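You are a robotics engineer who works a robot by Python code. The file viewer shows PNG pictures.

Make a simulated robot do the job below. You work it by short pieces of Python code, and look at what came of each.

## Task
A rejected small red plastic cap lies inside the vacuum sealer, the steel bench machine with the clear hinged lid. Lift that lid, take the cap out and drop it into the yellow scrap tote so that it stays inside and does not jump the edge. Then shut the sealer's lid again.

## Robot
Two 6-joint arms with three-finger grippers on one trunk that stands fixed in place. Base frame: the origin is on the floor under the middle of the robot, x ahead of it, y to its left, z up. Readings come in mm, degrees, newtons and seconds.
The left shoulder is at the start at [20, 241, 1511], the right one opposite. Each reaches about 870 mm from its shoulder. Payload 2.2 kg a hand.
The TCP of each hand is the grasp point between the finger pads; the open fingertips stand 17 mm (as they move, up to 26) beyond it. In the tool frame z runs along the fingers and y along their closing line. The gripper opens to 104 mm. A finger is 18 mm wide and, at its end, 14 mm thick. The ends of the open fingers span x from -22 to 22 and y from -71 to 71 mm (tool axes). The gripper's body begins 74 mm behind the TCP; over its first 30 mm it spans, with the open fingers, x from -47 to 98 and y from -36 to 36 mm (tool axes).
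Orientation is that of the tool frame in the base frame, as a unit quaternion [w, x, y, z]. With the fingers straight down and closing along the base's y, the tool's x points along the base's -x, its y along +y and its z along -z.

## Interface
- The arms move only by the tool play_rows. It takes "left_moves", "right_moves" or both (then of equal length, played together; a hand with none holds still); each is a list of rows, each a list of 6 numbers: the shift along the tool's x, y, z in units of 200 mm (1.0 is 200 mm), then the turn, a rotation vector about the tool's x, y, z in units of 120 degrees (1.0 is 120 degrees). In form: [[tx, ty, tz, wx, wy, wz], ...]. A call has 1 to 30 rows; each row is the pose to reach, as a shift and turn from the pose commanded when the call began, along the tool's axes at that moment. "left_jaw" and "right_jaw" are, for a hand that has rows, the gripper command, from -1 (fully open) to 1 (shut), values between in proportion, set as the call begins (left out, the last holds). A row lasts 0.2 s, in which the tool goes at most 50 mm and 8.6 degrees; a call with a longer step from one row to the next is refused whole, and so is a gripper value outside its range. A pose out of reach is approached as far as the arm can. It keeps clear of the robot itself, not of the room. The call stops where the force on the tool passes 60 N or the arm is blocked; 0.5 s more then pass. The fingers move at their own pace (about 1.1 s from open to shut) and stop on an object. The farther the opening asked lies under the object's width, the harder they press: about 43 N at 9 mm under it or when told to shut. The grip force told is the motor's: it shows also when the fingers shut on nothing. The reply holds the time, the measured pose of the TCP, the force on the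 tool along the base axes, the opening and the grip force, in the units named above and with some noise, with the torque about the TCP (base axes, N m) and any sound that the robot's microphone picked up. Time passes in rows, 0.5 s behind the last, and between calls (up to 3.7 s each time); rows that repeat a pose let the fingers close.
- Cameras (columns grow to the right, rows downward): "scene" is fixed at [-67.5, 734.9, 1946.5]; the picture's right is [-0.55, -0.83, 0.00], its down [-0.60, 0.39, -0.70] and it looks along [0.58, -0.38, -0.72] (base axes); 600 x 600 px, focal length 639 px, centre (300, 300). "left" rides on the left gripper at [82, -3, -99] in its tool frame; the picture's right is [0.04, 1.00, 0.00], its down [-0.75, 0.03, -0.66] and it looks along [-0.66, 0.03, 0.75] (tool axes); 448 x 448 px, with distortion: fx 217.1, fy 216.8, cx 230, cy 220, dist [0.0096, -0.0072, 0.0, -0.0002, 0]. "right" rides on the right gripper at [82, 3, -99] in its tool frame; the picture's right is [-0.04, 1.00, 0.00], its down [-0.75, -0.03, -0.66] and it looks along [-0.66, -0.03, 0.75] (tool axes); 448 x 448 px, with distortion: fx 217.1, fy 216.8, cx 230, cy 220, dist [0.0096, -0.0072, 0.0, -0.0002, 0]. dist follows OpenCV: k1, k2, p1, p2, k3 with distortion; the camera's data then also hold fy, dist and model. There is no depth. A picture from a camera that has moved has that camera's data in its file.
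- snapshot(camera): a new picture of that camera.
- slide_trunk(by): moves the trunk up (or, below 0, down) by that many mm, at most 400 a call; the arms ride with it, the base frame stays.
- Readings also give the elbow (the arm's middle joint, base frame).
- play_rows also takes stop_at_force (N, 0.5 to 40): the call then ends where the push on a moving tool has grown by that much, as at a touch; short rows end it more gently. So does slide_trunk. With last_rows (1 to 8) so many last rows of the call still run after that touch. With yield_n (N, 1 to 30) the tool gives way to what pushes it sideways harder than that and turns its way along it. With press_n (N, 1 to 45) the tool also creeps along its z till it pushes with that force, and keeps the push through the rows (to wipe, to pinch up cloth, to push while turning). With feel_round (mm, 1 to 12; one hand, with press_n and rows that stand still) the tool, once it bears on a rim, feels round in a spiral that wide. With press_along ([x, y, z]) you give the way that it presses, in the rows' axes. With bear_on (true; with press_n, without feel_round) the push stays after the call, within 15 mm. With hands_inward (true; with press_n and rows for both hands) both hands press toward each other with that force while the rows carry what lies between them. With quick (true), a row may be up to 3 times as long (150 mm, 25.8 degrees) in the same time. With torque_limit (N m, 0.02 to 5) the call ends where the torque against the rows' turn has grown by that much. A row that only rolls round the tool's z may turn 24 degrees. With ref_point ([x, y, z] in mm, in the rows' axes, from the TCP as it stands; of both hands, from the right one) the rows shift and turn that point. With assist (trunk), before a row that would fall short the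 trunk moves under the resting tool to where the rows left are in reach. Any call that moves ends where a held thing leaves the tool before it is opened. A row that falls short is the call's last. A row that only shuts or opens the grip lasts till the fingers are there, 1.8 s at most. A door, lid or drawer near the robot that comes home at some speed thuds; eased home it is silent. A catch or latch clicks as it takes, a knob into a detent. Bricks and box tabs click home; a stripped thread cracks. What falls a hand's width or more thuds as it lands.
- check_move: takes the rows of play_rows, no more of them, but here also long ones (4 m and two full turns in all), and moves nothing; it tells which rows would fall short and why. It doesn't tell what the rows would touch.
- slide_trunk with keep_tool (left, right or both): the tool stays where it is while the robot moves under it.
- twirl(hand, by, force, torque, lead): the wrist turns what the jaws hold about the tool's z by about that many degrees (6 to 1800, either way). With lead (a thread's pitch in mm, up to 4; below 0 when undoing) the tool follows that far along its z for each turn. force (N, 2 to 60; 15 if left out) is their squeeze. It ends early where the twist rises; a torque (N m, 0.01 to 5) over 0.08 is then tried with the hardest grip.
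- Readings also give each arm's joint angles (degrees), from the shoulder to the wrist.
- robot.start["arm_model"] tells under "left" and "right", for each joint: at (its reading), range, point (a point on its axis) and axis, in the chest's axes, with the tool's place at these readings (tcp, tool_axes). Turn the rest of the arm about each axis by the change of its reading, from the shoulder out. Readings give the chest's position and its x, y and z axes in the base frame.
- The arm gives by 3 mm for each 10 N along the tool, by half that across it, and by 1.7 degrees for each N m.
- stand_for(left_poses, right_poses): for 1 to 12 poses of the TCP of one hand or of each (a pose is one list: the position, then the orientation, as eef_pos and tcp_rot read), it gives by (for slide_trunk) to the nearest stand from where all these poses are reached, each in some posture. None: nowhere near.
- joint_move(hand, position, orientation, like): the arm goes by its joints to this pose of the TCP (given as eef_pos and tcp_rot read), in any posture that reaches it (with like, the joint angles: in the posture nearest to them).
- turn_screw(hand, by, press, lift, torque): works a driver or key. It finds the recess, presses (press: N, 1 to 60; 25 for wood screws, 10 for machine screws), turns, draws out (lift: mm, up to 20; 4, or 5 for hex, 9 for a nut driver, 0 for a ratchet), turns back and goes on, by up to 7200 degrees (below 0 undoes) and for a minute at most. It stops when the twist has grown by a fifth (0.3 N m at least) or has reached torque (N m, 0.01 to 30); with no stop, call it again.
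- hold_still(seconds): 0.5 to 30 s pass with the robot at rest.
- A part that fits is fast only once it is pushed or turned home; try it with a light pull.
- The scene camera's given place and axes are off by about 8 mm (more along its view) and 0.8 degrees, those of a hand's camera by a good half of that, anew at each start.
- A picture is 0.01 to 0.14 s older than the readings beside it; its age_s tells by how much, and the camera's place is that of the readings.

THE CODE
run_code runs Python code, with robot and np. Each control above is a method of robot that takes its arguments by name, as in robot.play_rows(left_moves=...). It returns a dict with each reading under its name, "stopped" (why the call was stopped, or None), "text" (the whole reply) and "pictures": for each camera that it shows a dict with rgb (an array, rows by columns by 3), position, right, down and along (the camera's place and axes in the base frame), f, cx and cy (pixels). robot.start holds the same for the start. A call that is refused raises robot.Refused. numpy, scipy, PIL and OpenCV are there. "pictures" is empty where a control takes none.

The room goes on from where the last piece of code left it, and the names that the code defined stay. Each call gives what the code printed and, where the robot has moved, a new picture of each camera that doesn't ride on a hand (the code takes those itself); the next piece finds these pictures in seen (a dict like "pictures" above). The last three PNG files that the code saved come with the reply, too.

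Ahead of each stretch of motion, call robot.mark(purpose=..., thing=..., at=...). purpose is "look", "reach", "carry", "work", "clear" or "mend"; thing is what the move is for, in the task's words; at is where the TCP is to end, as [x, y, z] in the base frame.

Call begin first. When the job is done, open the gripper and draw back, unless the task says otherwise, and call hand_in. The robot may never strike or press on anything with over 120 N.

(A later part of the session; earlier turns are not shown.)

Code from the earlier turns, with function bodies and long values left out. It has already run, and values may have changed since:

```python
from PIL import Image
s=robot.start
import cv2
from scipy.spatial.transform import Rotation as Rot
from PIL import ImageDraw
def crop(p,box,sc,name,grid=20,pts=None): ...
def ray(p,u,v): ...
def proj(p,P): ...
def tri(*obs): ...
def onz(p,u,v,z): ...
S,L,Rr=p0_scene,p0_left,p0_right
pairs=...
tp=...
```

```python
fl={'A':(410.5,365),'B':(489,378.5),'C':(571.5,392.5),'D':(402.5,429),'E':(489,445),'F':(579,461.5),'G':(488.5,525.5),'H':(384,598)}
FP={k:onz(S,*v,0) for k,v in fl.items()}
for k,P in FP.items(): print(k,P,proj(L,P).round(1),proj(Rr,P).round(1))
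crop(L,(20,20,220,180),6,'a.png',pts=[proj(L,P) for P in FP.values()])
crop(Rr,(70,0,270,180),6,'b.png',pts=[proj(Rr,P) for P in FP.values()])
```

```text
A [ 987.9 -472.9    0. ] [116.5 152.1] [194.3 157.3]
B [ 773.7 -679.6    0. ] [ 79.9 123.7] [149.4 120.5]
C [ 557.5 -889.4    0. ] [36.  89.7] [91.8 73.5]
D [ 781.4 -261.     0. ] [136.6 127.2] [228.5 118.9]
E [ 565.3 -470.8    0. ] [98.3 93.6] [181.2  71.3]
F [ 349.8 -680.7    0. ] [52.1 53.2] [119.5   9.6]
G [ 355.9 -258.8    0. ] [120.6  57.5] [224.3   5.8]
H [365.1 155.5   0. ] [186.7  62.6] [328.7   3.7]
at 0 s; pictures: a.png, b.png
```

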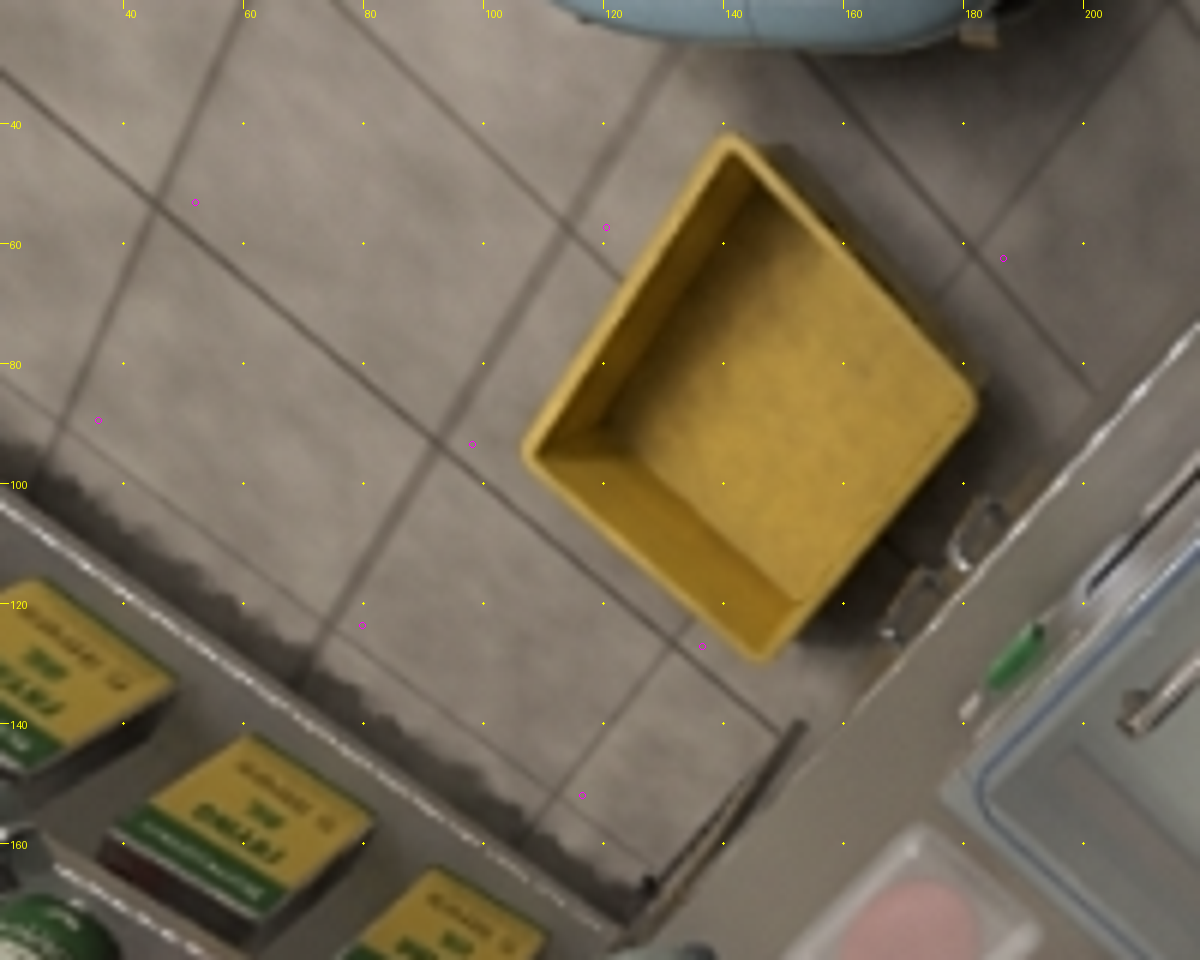

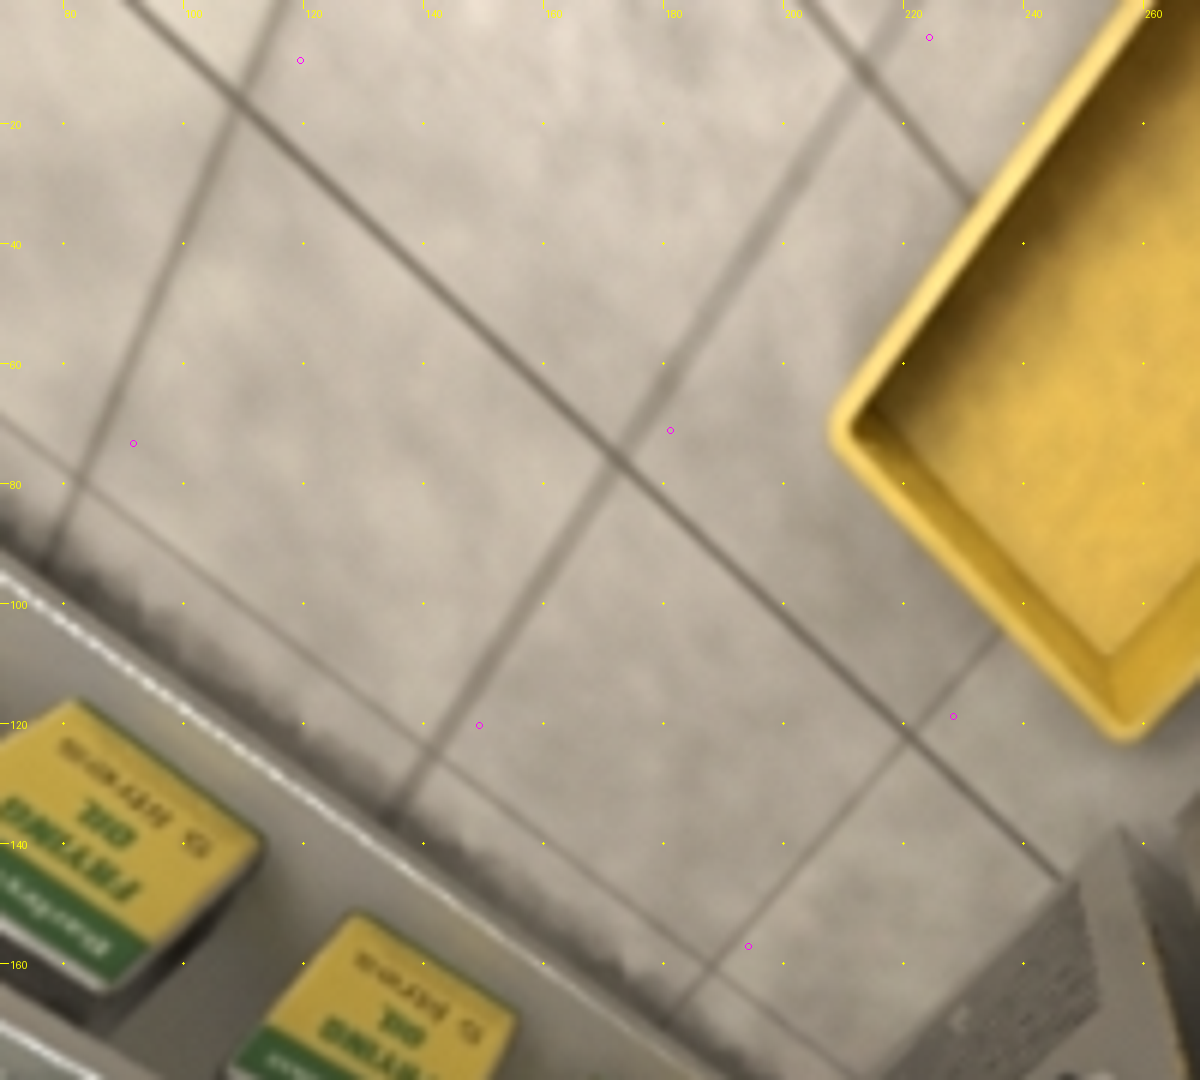

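```python
from scipy.optimize import least_squares
IM={'S':(S,'scene'),'L':(L,'left'),'R':(Rr,'right')}
OBS={}
def add(k,im,u,v): OBS.setdefault(k,{})[im]=(u,v)
for k,(a,b) in pairs.items():
    add(k,'S',*a); add(k,'L',*b)
for k,o in tp.items():
    for p,u,v in o: add(k,'S' if p is S else 'L' if p is L else 'R',u,v)
for k,v in fl.items(): add('f'+k,'S',*v)
for k,v in {'A':(112.3,152.5),'B':(74.3,124.7),'C':(29.8,90.3),'D':(132,127),'E':(92.7,93.6),'F':(45.3,53.6),'G':(114.3,57.3),'H':(181.8,61.5)}.items(): add('f'+k,'L',*v)
for k,v in {'A':(188.2,160.7),'B':(141.8,125),'C':(82.7,79.7),'D':(220.8,122.3),'E':(172.4,76.2),'F':(109.2,16.5),'G':(213.5,11.2)}.items(): add('f'+k,'R',*v)
add('cabBF','S',155.5,294.5);add('cabBF','L',241.7,229.7)
add('cabBB','S',66.5,280);add('cabBB','L',268.8,252)
add('kn0','S',176.5,262);add('kn0','L',226.5,240)
add('kn1','S',170,226.5);add('kn1','L',226.3,257.5)
add('kn2','S',163.5,187.5);add('kn2','L',226,278.5)
add('kn3','S',156.5,143.5);add('kn3','L',225.7,304.3)
add('kn4','S',226.5,164.5);add('kn4','L',172,274.5)
loose={'hR','hL','hLfoot','hRfoot','green','knob','lidFR','meat1','meat2'}
def corr(p,x):
    M=np.array([p['right'],p['down'],p['along']]).T
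    M2=M@Rot.from_rotvec(np.radians(x[3:])).as_matrix()
    q=dict(p); q['position']=p['position']+M@x[:3]; q['right'],q['down'],q['along']=M2.T
    return q
CAM={c:np.zeros(6) for c in['scene','left','right']}
level=[['gFR','gFL','gBR','gBL'],['t1','t2','t3','t4'],['hingeR_fr','hingeR_fl','hingeL_fr','hingeL_fl'],['hR','hL'],['hLfoot','hRfoot'],['meat1','meat2']]
def BA(verbose=True):
    global PT
    ks=[k for k in OBS if len(OBS[k])>1]
    P0=np.array([tri(*[(corr(IM[i][0],CAM[IM[i][1]]),*uv) for i,uv in OBS[k].items()])[0] for k in ks])
    cs=list(CAM)
    def res(x):
        C={c:x[6*i:6*i+6] for i,c in enumerate(cs)}; P=dict(zip(ks,x[18:].reshape(-1,3)))
        I={i:corr(p,C[c]) for i,(p,c) in IM.items()}
        r=[]
        for k in ks:
            for i,uv in OBS[k].items(): r+=list((proj(I[i],P[k])-uv)/(1.5 if k in loose else .6))
            if k[0]=='f': r.append(P[k][2]/1.)
        for g in level:
            z=np.array([P[k][2] for k in g]); r+=list((z-z.mean())/1.)
        r+=list(C['scene']/[5,5,10,.6,.6,.6])+list(C['left']/[2.5,2.5,4,.3,.3,.3])+list(C['right']/[2.5,2.5,4,.3,.3,.3])
        return np.array(r)
    o=least_squares(res,np.r_[np.concatenate([CAM[c] for c in cs]),P0.ravel()],loss='soft_l1',x_scale='jac')
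    for i,c in enumerate(cs): CAM[c]=o.x[6*i:6*i+6]; print(c,CAM[c].round(2))
    PT=dict(zip(ks,o.x[18:].reshape(-1,3)))
    print('rms',np.sqrt((o.fun**2).mean()))
    if verbose:
        for k in ks: print(k,PT[k].round(1),{i:round(float(np.linalg.norm(proj(cam(i),PT[k])-uv)),1) for i,uv in OBS[k].items()})
def cam(i): return corr(IM[i][0],CAM[IM[i][1]])
BA()
```

```text
scene [ 2.46 -0.3  13.3   0.45  0.4  -0.66]
left [ 0.44  0.48 -0.49 -0.25  0.07 -0.13]
right [ 0.24 -0.05 -0.85  0.13 -0.    0.35]
rms 0.4293101009394141
cap [ 492.3  451.8 1008.6] {'S': 0.2, 'L': 0.5}
knob [275.3 462.2 937.2] {'S': 0.3, 'L': 0.5}
green [461.3 295.4 951.6] {'S': 0.2, 'L': 0.3}
lidFR [ 488.6  274.7 1071.6] {'S': 0.4, 'L': 0.6}
lidFL [ 249.  518. 1044.] {'S': 0.2, 'L': 0.4}
gFR [ 500.5  287.8 1045.1] {'S': 0.3, 'L': 0.8}
gFL [ 270.3  516.1 1045. ] {'S': 0.2, 'L': 0.4}
gBR [ 752.8  541.2 1044.9] {'S': 0.2, 'L': 0.6}
gBL [ 523.5  768.8 1045. ] {'S': 0.1, 'L': 0.3}
hingeR_fr [ 737.7  554.3 1063.4] {'S': 0.1, 'L': 0.2}
hingeR_fl [ 711.   580.9 1063.5] {'S': 0.2, 'L': 0.5}
hingeL_fr [ 566.5  724.8 1063.4] {'S': 0.1, 'L': 0.2}
hingeL_fl [ 540.8  751.5 1063.4] {'S': 0.0, 'L': 0.0}
hR [ 440.1  374.7 1088.9] {'S': 0.2, 'L': 0.3}
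hL [ 361.3  454.8 1088.9] {'S': 0.4, 'L': 0.7}
hLfoot [ 355.4  458.8 1057.4] {'S': 0.0, 'L': 0.1}
hRfoot [ 440.   373.2 1057.4] {'S': 0.5, 'L': 0.9}
meat1 [786.6 301.9 899. ] {'S': 0.3, 'L': 0.6}
meat2 [682.1 197.3 899. ] {'S': 0.4, 'L': 0.7}
t1 [ 744.3 -124.5  178.6] {'S': 1.0, 'L': 1.5, 'R': 0.3}
t2 [ 544.7 -324.2  178.8] {'S': 0.5, 'L': 0.6, 'R': 0.9}
t3 [275.6 -56.  178.6] {'S': 0.3, 'L': 0.8}
t4 [474.8 143.9 178.7] {'S': 0.6, 'L': 0.4, 'R': 0.7}
fA [1002.6 -510.4    0. ] {'S': 0.3, 'L': 0.3, 'R': 0.2}
fB [ 789.5 -722.8   -0. ] {'S': 0.2, 'L': 0.7, 'R': 0.1}
fC [ 573.6 -937.    -0. ] {'S': 0.1, 'L': 0.3, 'R': 0.2}
fD [ 7.928e+02 -2.979e+02 -1.000e-01] {'S': 0.1, 'L': 0.3, 'R': 0.3}
fE [ 577.8 -510.9   -0. ] {'S': 0.1, 'L': 0.1, 'R': 0.1}
fF [ 362.8 -724.8    0. ] {'S': 0.1, 'L': 0.2, 'R': 0.1}
fG [ 366.1 -297.7   -0. ] {'S': 0.1, 'L': 0.2, 'R': 0.1}
fH [371.8 120.9   0. ] {'S': 0.3, 'L': 0.7}
cabBF [ 749.8  492.2 1132.5] {'S': 0.1, 'L': 0.3}
cabBB [ 871.9  612.4 1131.3] {'S': 0.1, 'L': 0.2}
kn0 [ 768.2  437.4 1169.8] {'S': 0.1, 'L': 0.2}
kn1 [ 769.8  437.8 1249.5] {'S': 0.0, 'L': 0.1}
kn2 [ 768.9  438.  1330.4] {'S': 0.0, 'L': 0.1}
kn3 [ 765.4  438.6 1413.5] {'S': 0.2, 'L': 0.5}
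kn4 [ 995.1  212.3 1168.6] {'S': 0.1, 'L': 0.2}
at 0 s; pictures: none, as the robot has not moved
```

```python
bb=(PT['gBR']-PT['gFR']+PT['gBL']-PT['gFL']); aa=(PT['gFR']-PT['gFL']+PT['gBR']-PT['gBL'])
print(np.degrees(np.arctan2(bb[1],bb[0])),np.degrees(np.arctan2(aa[1],aa[0])))
yaw=np.radians(45.1)
B=np.array([np.cos(yaw),np.sin(yaw),0]);A=np.array([np.sin(yaw),-np.cos(yaw),0]);Z=np.array([0,0,1.])
O=np.mean([PT[k] for k in level[0]],0);O[2]=0
MS=np.array([A,B,Z]).T
def toS(P): return (MS.T@(np.array(P)-O))
def toB(s): return O+MS@np.array(s,float)
print(O)
for k in PT:
    if k[0]!='f': print(k,toS(PT[k]).round(1))
Sc=cam('S')
print('body BL',toS(onz(Sc,22,500,1043)),'lid BL',toS(onz(Sc,33.5,496,1057)),'lidBR',toS(onz(Sc,127,324.5,1057)),'lidFR',toS(onz(Sc,338,361,1057)))
for uv in [(34,470.5),(46,447.5),(102.5,351.5),(111,334)]: print('hinge back',toS(onz(Sc,*uv,1063.4)))
print('shoulders',toS([20,241,1511]),toS([20,-241,1511]),'tcps',toS(s['left_eef_pos']),toS(s['right_eef_pos']))
for uv in[(323,598),(372,340),(0,578)]: print('table edge',toS(onz(Sc,*uv,880)))
crop(S,(10,430,100,530),10,'a.png',10)
crop(S,(85,310,165,380),12,'b.png',10)
crop(L,(235,160,345,240),10,'c.png',10)
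```

```text
45.03362579347826 -44.76758135431953
[511.77366015 528.46815437   0.        ]
cap [  40.3  -68.1 1008.6]
knob [-120.7 -213.9  937.2]
green [ 128.7 -200.7  951.6]
lidFR [ 162.7 -196.1 1071.6]
lidFL [-178.7 -192.9 1044. ]
gFR [ 161.9 -178.4 1045.1]
gFL [-162.3 -179.2 1045. ]
gBR [ 161.8  179.2 1044.9]
gBL [-161.3  178.5 1045. ]
hingeR_fr [ 141.8  177.8 1063.4]
hingeR_fl [ 104.1  177.7 1063.5]
hingeL_fr [ -99.8  177.7 1063.4]
hingeL_fl [-136.9  178.5 1063.4]
hR [  57.8 -159.5 1088.9]
hL [ -54.6 -158.3 1088.9]
hLfoot [ -61.6 -159.8 1057.4]
hRfoot [  58.7 -160.7 1057.4]
meat1 [354.6  33.5 899. ]
meat2 [ 354.4 -114.3  899. ]
t1 [ 625.7 -298.4  178.6]
t2 [ 625.2 -580.7  178.8]
t3 [ 245.3 -580.7  178.6]
t4 [ 245.3 -298.5  178.7]
cabBF [ 194.2  142.3 1132.5]
cabBB [ 195.8  313.7 1131.3]
kn0 [ 245.9  116.4 1169.8]
kn1 [ 246.8  117.9 1249.5]
kn2 [ 246.   117.4 1330.4]
kn3 [ 243.1  115.4 1413.5]
kn4 [ 565.6  117.2 1168.6]
body BL [-178.3674421   225.35417411 1043.        ] lid BL [-174.79785677  204.34684062 1057.        ] lidBR [ 177.34029027  203.44939984 1057.        ] lidFR [ 174.94891306 -194.36530742 1057.        ]
hinge back [-139.06051023  220.61865864 1063.4       ]
hinge back [ -98.54100852  221.89144363 1063.4       ]
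hinge back [ 101.91568358  217.08680084 1063.4       ]
hinge back [ 143.85087765  219.2056444  1063.4       ]
shoulders [-145.42727699 -550.75419173 1511.        ] [ 194.80282008 -892.17399351 1511.        ] tcps [ -93.95907206 -231.93837674 1610.        ] [ 545.57270772 -542.62639171 1116.9       ]
table edge [-165.0302299  -235.84484884  880.        ]
table edge [ 394.49004909 -243.96318631  880.        ]
table edge [-242.82881976  281.25749056  880.        ]
at 0 s; pictures: a.png, b.png, c.png
```

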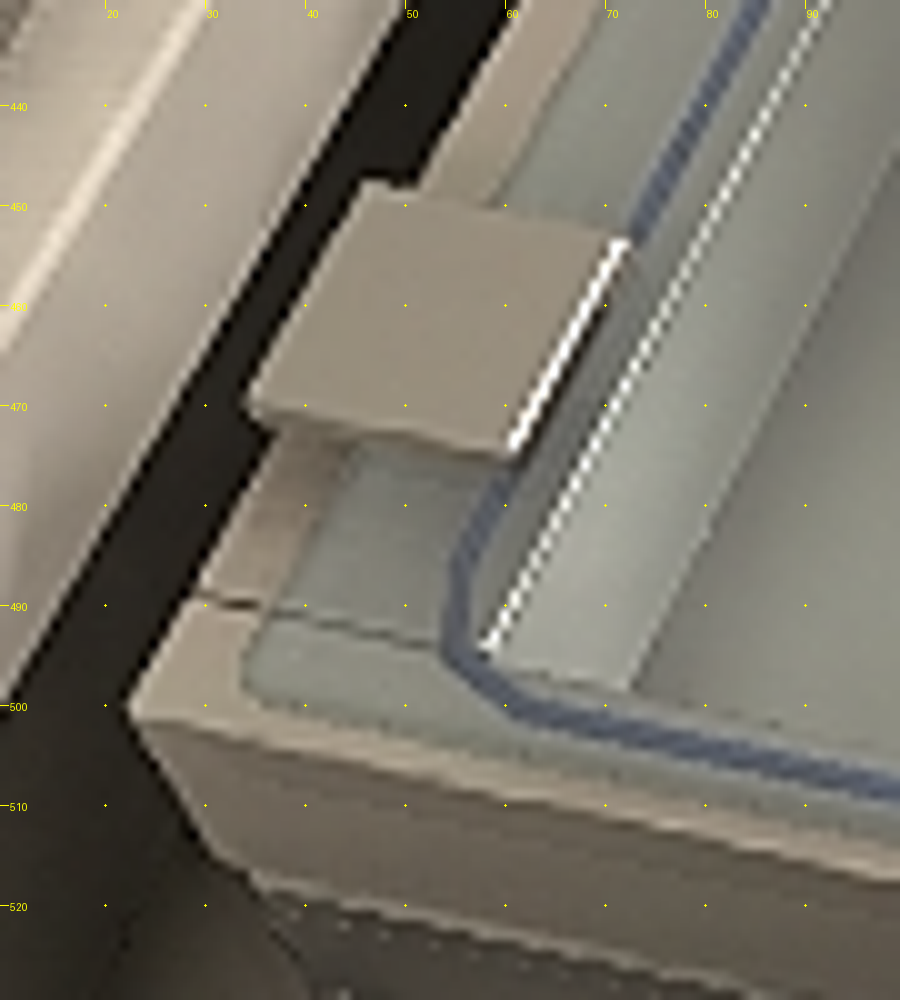

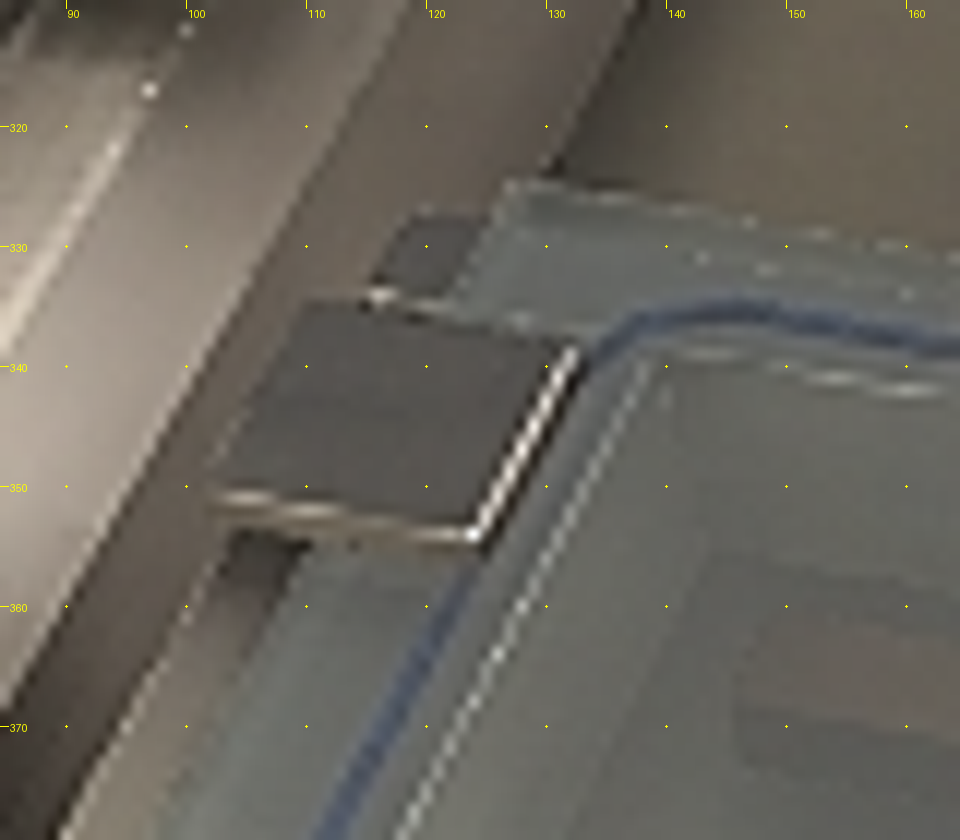

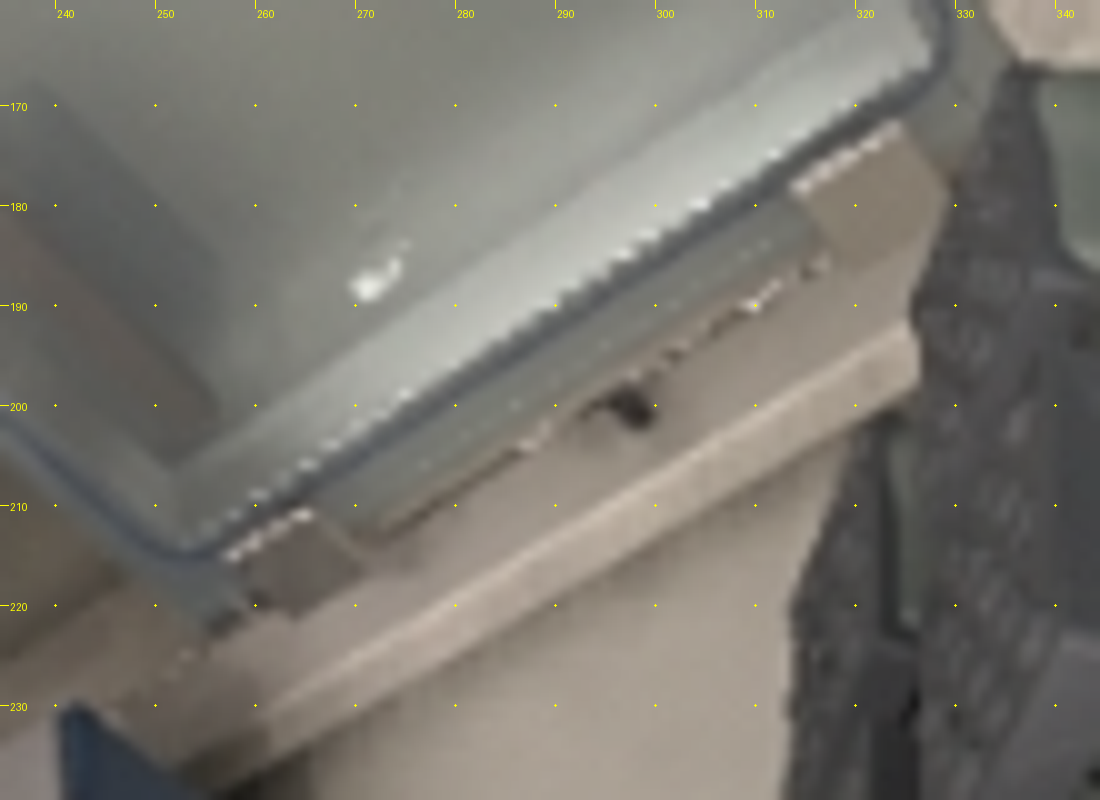

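```python
AM=s['arm_model']
def fk(q,side='left',chest=None):
    m=AM[side]; R=np.eye(3); t=np.zeros(3); pts=[]
    for i in range(7):
        p=np.array(m['point'][i]); ax=np.array(m['axis'][i]); pts.append(R@p+t)
        if np.linalg.norm(ax)<.5: continue
        Ri=Rot.from_rotvec(ax/np.linalg.norm(ax)*np.radians(q[i]-m['at'][i])).as_matrix()
        t=R@(p-Ri@p)+t; R=R@Ri
    cp,cR=chest if chest is not None else (np.array(st['chest position']),np.array(st['chest axes']).T)
    return cp+cR@(R@np.array(m['tcp'])+t), cR@R@np.array(m['tool_axes']).T, [cp+cR@p for p in pts]
st=dict(s)
idx=[0,1,3,4,5,6]
def ik(P,Rm,q0,side='left',chest=None):
    rg=np.array(AM[side]['range'])[idx]
    def f(x):
        q=np.zeros(7);q[idx]=x;p,R,_=fk(q,side,chest)
        return np.r_[p-P,200*Rot.from_matrix(R@Rm.T).as_rotvec()]
    o=least_squares(f,np.clip(np.array(q0)[idx],rg[:,0]+.01,rg[:,1]-.01),bounds=(rg[:,0],rg[:,1]))
    q=np.zeros(7);q[idx]=o.x;return q,np.linalg.norm(o.fun)
def quat(R): x=Rot.from_matrix(R).as_quat(); return [x[3],x[0],x[1],x[2]]
def qmat(q): return Rot.from_quat([q[1],q[2],q[3],q[0]]).as_matrix()
def Rh(phi,sg=-1):
    ph=np.radians(phi); z=B*np.sin(ph)-Z*np.cos(ph); x=sg*A; return np.array([x,np.cross(z,x),z]).T
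HG=np.array([0,210,1052.]); H0=np.array([0,-159.5,1089.])
def hpos(th,H=None):
    H=H0 if H is None else H
    return toB(HG+Rot.from_rotvec([-np.radians(th),0,0]).apply(H-HG))
for sg in(-1,1):
    q=np.array(s['left_joint angles']); P0=np.array(s['left_eef_pos']);R0=qmat(s['left_tcp_rot'])
    R1=Rh(25,sg);P1=hpos(0)
    print('sg',sg)
    for t in np.linspace(0,1,7):
        Rt=Rot.from_rotvec(t*Rot.from_matrix(R1@R0.T).as_rotvec()).as_matrix()@R0
        q,e=ik(P0+t*(P1-P0),Rt,q);print(round(t,2),q.round(0),round(e,1),toS(fk(q)[2][3]).round(0))
    for th in range(10,90,10):
        q,e=ik(hpos(th),Rh(25-th*10/70,sg),q);print(th,q.round(0),round(e,1),toS(fk(q)[2][3]).round(0))
Rd=np.diag([-1.,1,-1])
for P in [(510,-90,300),(510,-90,200),(460,-40,300),(460,-40,200),(460,-40,150),(430,-10,150)]:
    try: print(P,robot.stand_for(left_poses=[list(P)+quat(Rd)])['text'])
    except Exception as e: print(e)
```

```text
sg -1
0.0 [ 18. 139.   0. 106. 141. -96.  10.] 0.0 [-340. -426. 1768.]
0.17 [ 16. 129.   0. 118. 127. -87.  14.] 0.0 [-355. -383. 1729.]
0.33 [  9. 119.   0. 126. 111. -81.  18.] 0.0 [-355. -336. 1683.]
0.5 [ -5. 117.   0. 131.  94. -71.  21.] 0.0 [-332. -302. 1662.]
0.67 [-27. 126.   0. 130.  77. -51.  30.] 0.0 [-257. -271. 1680.]
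0.83 [-49. 140.   0. 125.  54. -37.  53.] 0.0 [-145. -241. 1662.]
1.0 [-66. 147.   0. 116.  29. -33.  73.] 14.0 [ -83. -224. 1601.]
10 [-56. 145.   0. 119.  46. -33.  55.] 0.0 [-106. -237. 1647.]
20 [-44. 139.   0. 119.  67. -35.  29.] 0.0 [-161. -251. 1680.]
30 [-35. 136.   0. 113.  87. -38.   6.] 0.0 [-195. -266. 1699.]
40 [-31. 137.   0. 104. 105. -41. -15.] 0.0 [-200. -275. 1711.]
50 [-33. 140.   0.  90. 122. -45. -34.] 0.0 [-182. -275. 1715.]
60 [-41. 143.   0.  71. 139. -52. -52.] 0.0 [-148. -263. 1701.]
70 [-56. 147.   0.  40. 156. -65. -68.] 0.0 [ -99. -238. 1647.]
80 [-66. 147.   0.  22. 163. -68. -75.] 34.2 [ -85. -224. 1601.]
sg 1
0.0 [ 18. 139.   0. 106. 141. -96.  10.] 0.0 [-340. -426. 1768.]
0.17 [ 21. 121.   0. 118. 125. -90.  46.] 0.0 [-378. -367. 1688.]
0.33 [  27.   90.    0.  126.  100. -104.   82.] 6.6 [-369. -289. 1526.]
0.5 [  9.  90.   0. 131.  84. -91. 108.] 15.6 [-367. -287. 1517.]
0.67 [-10.  90.   0. 133.  65. -76. 136.] 2.6 [-367. -287. 1507.]
0.83 [ -4.  48.   0. 127.  32. -99. 135.] 0.0 [-316. -361. 1280.]
1.0 [ -4.  28.   0. 115.   8. -94. 143.] 0.0 [-251. -430. 1207.]
10 [   2.   35.    0.  119.   18. -103.  146.] 0.0 [-255. -384. 1231.]
20 [  11.   41.    0.  119.   27. -111.  147.] 0.0 [-249. -338. 1262.]
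30 [  21.   45.    0.  114.   34. -115.  145.] 2.6 [-235. -300. 1294.]
40 [  30.   47.    0.  105.   38. -115.  140.] 12.7 [-223. -273. 1324.]
50 [  41.   45.    0.   93.   33. -115.  130.] 20.4 [-187. -251. 1348.]
60 [  58.   38.    0.   71.   17. -115.  115.] 12.7 [-119. -228. 1396.]
70 [  78.   33.    0.   40.    3. -106.  104.] 0.0 [ -76. -215. 1483.]
80 [ 95.  33.   0.  11.  -5. -85. 101.] 31.7 [ -75. -219. 1567.]
(510, -90, 300) by: None
(510, -90, 200) by: None
(460, -40, 300) by: None
(460, -40, 200) by: None
(460, -40, 150) by: None
(430, -10, 150) by: None
at 0 s; pictures: scene
```

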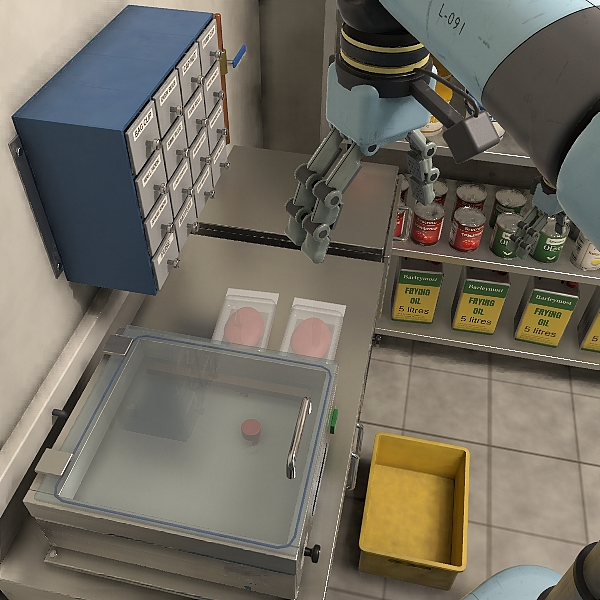

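```python
def Rdir(z,xhint):
    z=np.array(z,float);z/=np.linalg.norm(z);x=np.array(xhint,float);x=x-z*(x@z);x/=np.linalg.norm(x);return np.array([x,np.cross(z,x),z]).T
for xy in [(510,-90),(450,-30),(400,20)]:
    for nm,R in [('down',Rd),('tilt25',Rdir([.35,-.25,-.9],[-1,.7,0]))]:
        out=[]
        for z in (800,600,500,450,400,350,300,250):
            r=robot.stand_for(left_poses=[[*xy,z]+quat(R)]); out.append((z,r.get('by')))
        print(xy,nm,out)
print(r.keys(), r['text'])
def rows_for(poses,side='left',base=None):
    P0,R0=base if base is not None else CMD[side]
    return [list(np.r_[R0.T@(np.array(P)-P0)/200, np.degrees(Rot.from_matrix(R0.T@R).as_rotvec())/120]) for P,R in poses]
CMD={k:(np.array(s[k+'_eef_pos']),qmat(s[k+'_tcp_rot'])) for k in('left','right')}
for sg in(-1,1):
  for ph in (0,25):
    print(sg,ph,robot.check_move(left_moves=rows_for([(hpos(th),Rh(ph,sg)) for th in range(0,80,10)]))['text'])
```

```text
(510, -90) down [(800, None), (600, None), (500, None), (450, None), (400, None), (350, None), (300, None), (250, None)]
(510, -90) tilt25 [(800, None), (600, None), (500, None), (450, None), (400, None), (350, None), (300, None), (250, None)]
(450, -30) down [(800, None), (600, None), (500, None), (450, None), (400, None), (350, None), (300, None), (250, None)]
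(450, -30) tilt25 [(800, None), (600, None), (500, None), (450, None), (400, None), (350, None), (300, None), (250, None)]
(400, 20) down [(800, None), (600, None), (500, None), (450, None), (400, None), (350, None), (300, None), (250, None)]
(400, 20) tilt25 [(800, None), (600, None), (500, None), (450, None), (400, None), (350, None), (300, None), (250, None)]
dict_keys(['stopped', 'text', 'by', 'pictures']) by: None
-1 0 left hand would fall short: row 8 (row 8: joint 2, 4 at its end (1 is at the shoulder); short by 44.0 mm and 0.0 degrees; no clear posture reaches the last pose from here; it does with the tool turned by [21.0, -21.0, 0.0] degrees about the base axes; with assist the robot looks for a place from which the rows are in reach)
-1 25 left hand would fall short: row 1, 2 (row 1: joint 2 at its end (1 is at the shoulder); short by 37.0 mm and 3.0 degrees; another posture of the arm reaches the last pose; with assist the robot looks for a place from which the rows are in reach)
1 0 left hand would fall short: row 8 (row 8: joint 2, 4 at its end (1 is at the shoulder); short by 44.0 mm and 0.0 degrees; no clear posture reaches the last pose from here; it does with the tool turned by [21.0, -21.0, 0.0] degrees about the base axes; with assist the robot looks for a place from which the rows are in reach)
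1 25 left hand would fall short: row 1, 2, 3, 4, 5 (row 1: the arm can't take that pose from this posture; short by 382.0 mm and 98.0 degrees; another posture of the arm reaches the last pose; with assist the robot looks for a place from which the rows are in reach)
at 0 s; pictures: scene
```

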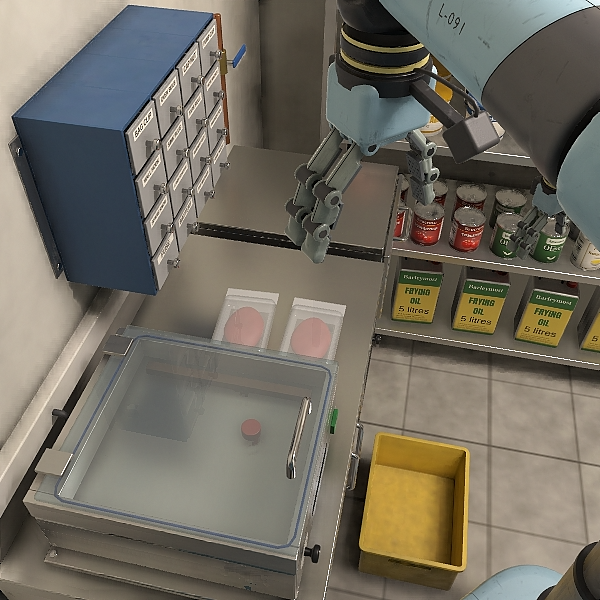

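```python
print(robot.stand_for(left_poses=[list(map(float,[*hpos(0),*quat(Rh(0))]))])['text'])
for xy in [(500,240),(480,60),(480,10),(490,-40),(510,-90)]:
    for nm,R in [('down',Rd),('ty20',Rdir([0,-.34,-.94],[-1,0,0])),('ty40',Rdir([0,-.64,-.77],[-1,0,0])),('ty60',Rdir([0,-.87,-.5],[-1,0,0]))]:
        out=[]
        for z in (1100,800,600,450,350,300,250,200,150,100):
            r=robot.stand_for(left_poses=[[*xy,z]+quat(R)]); out.append((z,r.get('by')))
        print(xy,nm,out)
```

```text
by: 0.0
(500, 240) down [(1100, 0.0), (800, -300.0), (600, -400.0), (450, -600.0), (350, -600.0), (300, -700.0), (250, -700.0), (200, -700.0), (150, -700.0), (100, -700.0)]
(500, 240) ty20 [(1100, 0.0), (800, -300.0), (600, -500.0), (450, -600.0), (350, -700.0), (300, -700.0), (250, -700.0), (200, -700.0), (150, -700.0), (100, -700.0)]
(500, 240) ty40 [(1100, -100.0), (800, -400.0), (600, -500.0), (450, -600.0), (350, -700.0), (300, -700.0), (250, -700.0), (200, -700.0), (150, -700.0), (100, None)]
(500, 240) ty60 [(1100, -200.0), (800, -400.0), (600, -600.0), (450, -700.0), (350, -700.0), (300, -700.0), (250, -700.0), (200, None), (150, None), (100, None)]
(480, 60) down [(1100, None), (800, None), (600, None), (450, None), (350, None), (300, None), (250, None), (200, None), (150, None), (100, None)]
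(480, 60) ty20 [(1100, None), (800, None), (600, None), (450, None), (350, -500.0), (300, None), (250, None), (200, None), (150, None), (100, -700.0)]
(480, 60) ty40 [(1100, 0.0), (800, -300.0), (600, -500.0), (450, -600.0), (350, -700.0), (300, -700.0), (250, -700.0), (200, -700.0), (150, -700.0), (100, None)]
(480, 60) ty60 [(1100, -100.0), (800, -400.0), (600, -500.0), (450, -600.0), (350, -700.0), (300, -700.0), (250, -700.0), (200, -700.0), (150, None), (100, None)]
(480, 10) down [(1100, None), (800, None), (600, None), (450, None), (350, None), (300, None), (250, None), (200, None), (150, None), (100, None)]
(480, 10) ty20 [(1100, None), (800, None), (600, None), (450, None), (350, None), (300, None), (250, None), (200, None), (150, None), (100, None)]
(480, 10) ty40 [(1100, None), (800, None), (600, None), (450, None), (350, None), (300, -600.0), (250, -600.0), (200, None), (150, -700.0), (100, None)]
(480, 10) ty60 [(1100, -100.0), (800, -400.0), (600, -500.0), (450, -600.0), (350, -700.0), (300, -700.0), (250, -700.0), (200, -700.0), (150, None), (100, None)]
(490, -40) down [(1100, None), (800, None), (600, None), (450, None), (350, None), (300, None), (250, None), (200, None), (150, None), (100, None)]
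(490, -40) ty20 [(1100, None), (800, None), (600, None), (450, None), (350, None), (300, None), (250, None), (200, None), (150, None), (100, None)]
(490, -40) ty40 [(1100, None), (800, None), (600, None), (450, None), (350, None), (300, None), (250, None), (200, None), (150, None), (100, None)]
(490, -40) ty60 [(1100, None), (800, -200.0), (600, -400.0), (450, -500.0), (350, -600.0), (300, None), (250, -700.0), (200, -700.0), (150, None), (100, None)]
(510, -90) down [(1100, None), (800, None), (600, None), (450, None), (350, None), (300, None), (250, None), (200, None), (150, None), (100, None)]
(510, -90) ty20 [(1100, None), (800, None), (600, None), (450, None), (350, None), (300, None), (250, None), (200, None), (150, None), (100, None)]
(510, -90) ty40 [(1100, None), (800, None), (600, None), (450, None), (350, None), (300, None), (250, None), (200, None), (150, None), (100, None)]
(510, -90) ty60 [(1100, None), (800, None), (600, None), (450, None), (350, None), (300, None), (250, None), (200, None), (150, None), (100, None)]
at 0 s; pictures: scene
```

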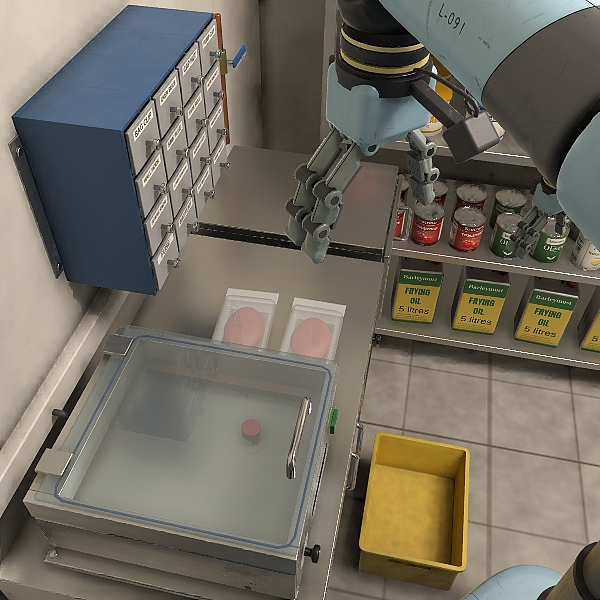

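```python
def Rhl(phi,lam=0,sg=-1):
    R=Rh(phi,sg); # lean about closing line; lam>0 points fingers toward +A
    return R@Rot.from_rotvec([0,sg*np.radians(lam),0]).as_matrix()
qd=np.array([-4,28,0,115,8,-94,-37.])
for dz in(0,39):
  ch=(np.array([0,0,1512.+dz]),np.eye(3))
  for lam in(0,15,30):
    out=[]
    for th in range(0,80,10):
        for ph in range(-10,70,2):
            q,e=ik(hpos(th),Rhl(ph,lam),qd+[th,10,0,-th/2,10,-10,0],chest=ch)
            if e<.5 and q[5]>-113 and q[1]<90: out.append((th,ph));break
    print(dz,lam,out)
import time
t0=time.time()
def by(x,y,z):
    b=robot.stand_for(left_poses=[[x,y,z]+quat(Rd)])['by']; return -9999 if b is None else b
for lev in(-200,-400,-500,-600,-700):
    pts=[]
    for x in (300,450,600):
        lo,hi=-150,1100+lev
        for _ in range(8):
            m=(lo+hi)/2
            if by(x,330,m)>=lev: hi=m
            else: lo=m
        pts.append((x,round(hi)))
    print(lev,pts,round(time.time()-t0))
```

```text
0 0 [(0, -10), (10, 4), (20, 18), (30, 28), (40, 32), (50, 34), (60, 28), (70, 10)]
0 15 [(0, -10), (10, -10), (20, -10), (30, -10), (40, 2), (50, 12), (60, 12), (70, 6)]
0 30 [(0, -10), (10, -10), (20, -10), (30, -10), (40, -10), (50, -8), (60, -4), (70, 4)]
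39 0 [(0, -10), (10, -6), (20, 6), (30, 18), (40, 24), (50, 26), (60, -10), (70, 8)]
39 15 [(0, -10), (10, -10), (20, -10), (30, -10), (40, -4), (50, 4), (60, 6), (70, 6)]
39 30 [(0, -10), (10, -10), (20, -10), (30, -10), (40, -10), (50, -10), (60, -10), (70, 4)]
-200 [(300, 650), (450, 785), (600, 900)] 5
-400 [(300, 431), (450, 554), (600, 657)] 9
-500 [(300, 319), (450, 424), (600, 533)] 15
-600 [(300, 203), (450, 294), (600, 409)] 19
-700 [(300, -12), (450, 50), (600, 170)] 24
at 0 s; pictures: scene
```

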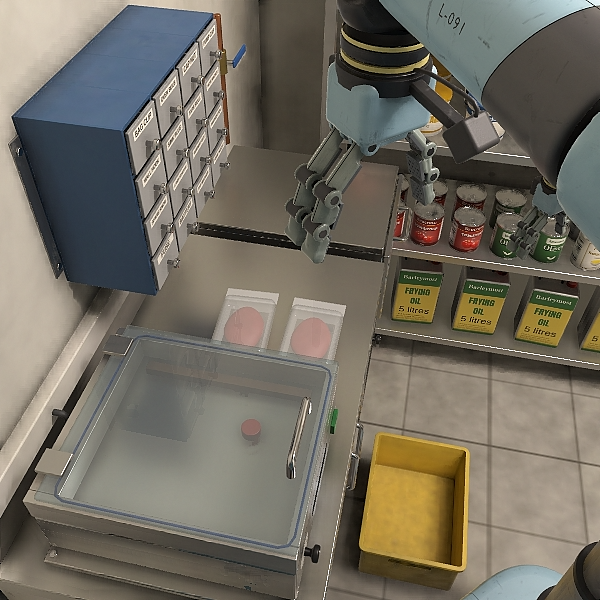

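```python
Rg=Rhl(15,16)
Ppre=hpos(0)-95*Rg[:,2]
q1,e=ik(Ppre,Rg,qd);print(q1.round(0),e,Ppre)
q0=np.array(s['left_joint angles'])
for t in np.linspace(0,1,9):
    p,R,pts=fk(q0+t*(q1-q0));print(toS(p).round(0),(MS.T@R[:,2]).round(2),toS(pts[3]).round(0),toS(pts[5]).round(0))
q=q1
for th in range(0,80,5):
    q,e=ik(hpos(th)-9*Rg[:,2],Rg,q);print(th,q.round(0),round(e,1),toS(fk(q)[2][3]).round(0))
for ph,lam in[(0,0),(8,5)]:
  for dz in(0,60,120):
    q,e=ik(PT['cap']+[0,0,dz],Rhl(ph,lam),q1);print('cap',ph,dz,q.round(0),round(e,1),toS(fk(q)[2][3]).round(0))
```

```text
[-27.  90.   0. 127.  56. -52.   1.] 2.362163522483618 [ 363.95537731  417.22974651 1177.2082123 ]
[ -95. -233. 1612.] [ 0. -0. -1.] [-341. -426. 1767.] [ -95. -232. 1824.]
[ -90. -191. 1554.] [-0.05  0.05 -1.  ] [-338. -386. 1746.] [ -80. -201. 1766.]
[ -84. -159. 1494.] [-0.07  0.1  -0.99] [-336. -351. 1719.] [ -68. -179. 1704.]
[ -76. -137. 1432.] [-0.07  0.14 -0.99] [-336. -322. 1687.] [ -61. -168. 1642.]
[ -67. -126. 1372.] [-0.05  0.19 -0.98] [-337. -300. 1651.] [ -58. -166. 1580.]
[ -57. -125. 1314.] [ 0.    0.22 -0.98] [-342. -286. 1613.] [ -58. -172. 1521.]
[ -47. -136. 1261.] [ 0.08  0.24 -0.97] [-348. -279. 1574.] [ -63. -187. 1467.]
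[ -35. -155. 1215.] [ 0.17  0.25 -0.95] [-358. -280. 1535.] [ -71. -208. 1417.]
[ -25. -183. 1176.] [ 0.27  0.25 -0.93] [-370. -289. 1498.] [ -81. -236. 1374.]
0 [-10.  48.   0. 114.  41. -75. -29.] 0.0 [-333. -379. 1279.]
5 [ -9.  53.   0. 117.  46. -77. -25.] 0.0 [-341. -359. 1304.]
10 [ -7.  58.   0. 118.  51. -78. -23.] 0.0 [-347. -339. 1330.]
15 [ -5.  63.   0. 119.  56. -78. -21.] 0.0 [-350. -322. 1355.]
20 [ -1.  66.   0. 118.  60. -80. -21.] 0.0 [-349. -308. 1375.]
25 [  4.  68.   0. 116.  63. -83. -23.] 0.0 [-342. -299. 1384.]
30 [ 10.  66.   0. 113.  65. -88. -26.] 0.0 [-330. -290. 1382.]
35 [ 18.  63.   0. 109.  64. -94. -30.] 0.0 [-310. -281. 1375.]
40 [  25.   60.    0.  104.   62. -100.  -34.] 0.0 [-284. -270. 1369.]
45 [  33.   56.    0.   98.   59. -105.  -40.] 0.0 [-255. -258. 1367.]
50 [  40.   52.    0.   91.   54. -109.  -46.] 0.0 [-225. -247. 1371.]
55 [  48.   49.    0.   83.   48. -111.  -52.] 0.0 [-196. -236. 1383.]
60 [  55.   46.    0.   73.   41. -111.  -59.] 0.0 [-168. -226. 1401.]
65 [  64.   43.    0.   62.   34. -110.  -66.] 0.0 [-142. -217. 1428.]
70 [  73.   40.    0.   47.   25. -105.  -74.] 0.0 [-119. -211. 1466.]
75 [ 91.  37.   0.  18.  13. -92. -82.] 0.0 [-101. -212. 1549.]
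cap 0 0 [ 26.  24.   0.  63.  22. -91. -56.] 0.0 [-130. -336. 1244.]
cap 0 60 [  26.   27.    0.   73.   24. -100.  -53.] 0.0 [-142. -327. 1250.]
cap 0 120 [  28.   29.    0.   80.   27. -109.  -50.] 0.0 [-146. -314. 1263.]
cap 8 0 [ 18.  26.   0.  73.  24. -84. -53.] 0.0 [-163. -356. 1229.]
cap 8 60 [ 19.  29.   0.  82.  27. -93. -49.] 0.0 [-175. -344. 1238.]
cap 8 120 [-64. 147.   0.  89. 143. -17. -41.] 3.1 [ -86. -227. 1610.]
at 0 s; pictures: none, as the robot has not moved
```

```python
for lam,ph0,ph1 in[(8,10,26),(10,10,24),(12,10,20),(12,15,20)]:
    Rg=Rhl(ph0,lam);print(lam,ph0,ph1)
    q=qd
    for d in(9,50,90):
        q,e=ik(hpos(0)-d*Rg[:,2],Rg,q);print(' pre',d,q.round(0),round(e,1))
    q=qd
    for th in range(10,80,10):
        R=Rhl(np.interp(th,[0,45,55,70],[ph0,ph1,ph1,ph1-10]),lam)
        q,e=ik(hpos(th)-9*R[:,2],R,q);print(' ',th,q.round(0),round(e,1),toS(fk(q)[2][3]).round(0))
```

```text
8 10 26
 pre 9 [ -2.  41.   0. 111.  38. -92. -33.] 0.0
 pre 50 [ -2.  47.   0. 116.  44. -94. -27.] 0.0
 pre 90 [ -2.  54.   0. 121.  51. -95. -21.] 0.0
  10 [  1.  47.   0. 117.  42. -96. -27.] 0.0 [-299. -347. 1281.]
  20 [  7.  53.   0. 118.  46. -99. -25.] 0.0 [-300. -317. 1311.]
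  30 [  16.   55.    0.  116.   48. -103.  -28.] 0.0 [-286. -294. 1331.]
  40 [  26.   53.    0.  110.   45. -107.  -35.] 0.0 [-258. -274. 1340.]
  50 [  37.   49.    0.  100.   38. -110.  -46.] 0.0 [-216. -254. 1351.]
  60 [  53.   43.    0.   81.   29. -112.  -60.] 0.0 [-157. -232. 1384.]
  70 [  75.   37.    0.   47.   15. -107.  -74.] 0.0 [ -99. -213. 1469.]
10 10 24
 pre 9 [ -3.  42.   0. 111.  40. -89. -32.] 0.0
 pre 50 [ -4.  50.   0. 117.  47. -90. -26.] 0.0
 pre 90 [ -5.  59.   0. 122.  54. -89. -19.] 0.0
  10 [ -0.  50.   0. 117.  45. -92. -26.] 0.0 [-311. -344. 1292.]
  20 [  6.  56.   0. 118.  50. -95. -24.] 0.0 [-312. -315. 1325.]
  30 [  15.   58.    0.  116.   52. -100.  -27.] 0.0 [-298. -292. 1343.]
  40 [  25.   55.    0.  109.   49. -105.  -34.] 0.0 [-267. -273. 1349.]
  50 [  37.   50.    0.   98.   42. -109.  -45.] 0.0 [-221. -253. 1357.]
  60 [  53.   44.    0.   79.   32. -112.  -59.] 0.0 [-160. -230. 1389.]
  70 [  77.   37.    0.   43.   16. -106.  -75.] 0.0 [-100. -211. 1479.]
12 10 20
 pre 9 [ -5.  44.   0. 111.  43. -85. -31.] 0.0
 pre 50 [ -6.  53.   0. 117.  49. -85. -25.] 0.0
 pre 90 [ -8.  64.   0. 122.  58. -81. -17.] 0.0
  10 [ -2.  53.   0. 116.  49. -88. -26.] 0.0 [-321. -341. 1303.]
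  20 [  5.  59.   0. 117.  55. -91. -24.] 0.0 [-323. -311. 1338.]
  30 [ 14.  60.   0. 114.  57. -97. -27.] 0.0 [-306. -290. 1354.]
  40 [  26.   57.    0.  107.   54. -104.  -35.] 0.0 [-271. -271. 1355.]
  50 [  39.   51.    0.   95.   47. -110.  -46.] 0.0 [-220. -250. 1363.]
  60 [  56.   44.    0.   75.   35. -113.  -60.] 0.0 [-157. -226. 1398.]
  70 [  83.   37.    0.   33.   15. -105.  -77.] 0.0 [ -97. -210. 1507.]
12 15 20
 pre 9 [ -7.  44.   0. 114.  37. -83. -30.] 0.0
 pre 50 [ -9.  53.   0. 121.  43. -83. -23.] 0.0
 pre 90 [-12.  65.   0. 126.  51. -79. -13.] 0.0
  10 [ -4.  53.   0. 119.  45. -86. -24.] 0.0 [-327. -346. 1302.]
  20 [  3.  60.   0. 119.  52. -90. -22.] 0.0 [-328. -314. 1340.]
  30 [ 13.  61.   0. 115.  56. -96. -26.] 0.0 [-310. -292. 1356.]
  40 [  26.   57.    0.  107.   54. -104.  -34.] 0.0 [-272. -271. 1356.]
  50 [  39.   51.    0.   95.   47. -110.  -46.] 0.0 [-220. -250. 1363.]
  60 [  56.   44.    0.   75.   35. -113.  -60.] 0.0 [-157. -226. 1398.]
  70 [  83.   37.    0.   33.   15. -105.  -77.] 0.0 [ -97. -210. 1507.]
at 0 s; pictures: none, as the robot has not moved
```

```python
LAM=12
Rg=Rhl(12,LAM);Ppre=hpos(0)-85*Rg[:,2]
q1,e=ik(Ppre,Rg,[-8,60,0,122,55,-81,-17]);print(q1.round(0),e)
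def show(r,side='left'):
    global st
    st=r
    P=np.array(r[side+'_eef_pos']);R=qmat(r[side+'_tcp_rot'])
    print('t',r['time_s'],'stop',r['stopped'],'P',P,'S',toS(P).round(1),'err',(MS.T@(P-CMD[side][0])).round(1),round(np.degrees(Rot.from_matrix(R.T@CMD[side][1]).magnitude()),1))
    print(' F(S)',(MS.T@r[side+'_ft_force']).round(1),'T',(MS.T@r[side+'_wrist_torque']).round(2),'w',r[side+'_width'],r[side+'_finger_force'],'q',r[side+'_joint angles'],'chest',r.get('chest position'))
def snap(name,c='left',save=True):
    p=robot.snapshot(camera=c)['pictures'][c];IM[name]=(p,c)
    if save: crop(p,(0,0,p['rgb'].shape[1],p['rgb'].shape[0]),2,name+'.png',40)
    return p
robot.mark(purpose='reach',thing="handle of the sealer's lid",at=[float(x) for x in hpos(0)-9*Rg[:,2]])
r=robot.joint_move(hand='left',position=Ppre.tolist(),orientation=[float(x) for x in quat(Rg)],like=q1.tolist())
CMD['left']=(Ppre,Rg);show(r);print(r['text'])
p=snap('L1',save=False)
crop(p,(0,0,448,448),3,'a.png',20,pts=[proj(cam('L1'),PT[k]) for k in['cap','hR','hL','hRfoot','hLfoot','gFR','gFL','gBR']])
```

```text
[ -9.  63.   0. 123.  54. -81. -17.] 3.3598911603191355e-13
t 3.0 stop None P [ 374.1  416.1 1168.8] S [ -18.2 -176.8 1168.8] err [-0.5  0.  -1.5] 0.3
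 F(S) [ 0.3 -0.1 -0.8] T [-0.   -0.01 -0.02] w 104.2 0.1 q [-9.7, 63.8, 0.0, 123.2, 54.5, -80.9, -16.2] chest [-0.5, 0.4, 1512.0]
time_s: 3.0
left_eef_pos: [374.1, 416.1, 1168.8]
left_tcp_rot: [0.133, 0.388, 0.91, 0.056]
left_ft_force: [0.1, -0.3, -0.8]
left_wrist_torque: [-0.01, -0.01, -0.02]
left_width: 104.2
left_finger_force: 0.1
left_joint angles: [-9.7, 63.8, 0.0, 123.2, 54.5, -80.9, -16.2]
left_elbow: [23.2, 550.6, 1356.8]
right_eef_pos: [515.6, -240.9, 1116.5]
right_tcp_rot: [0.001, 0.0, 1.0, -0.001]
right_ft_force: [-0.6, 0.7, 0.6]
right_wrist_torque: [0.0, -0.03, 0.02]
right_width: 104.0
right_finger_force: 0.0
right_joint angles: [29.2, 0.0, 0.0, 85.1, 0.0, -114.3, 0.0]
right_elbow: [215.1, -242.4, 1227.2]
trunk travel left (down, up): [-703.0, 39.0]
chest position: [-0.5, 0.4, 1512.0]
chest axes: [[1.0, 0.0, -0.0007], [0.0, 1.0, -0.0001], [0.0007, 0.0001, 1.0]]
at 3 s; pictures: scene, a.png
```

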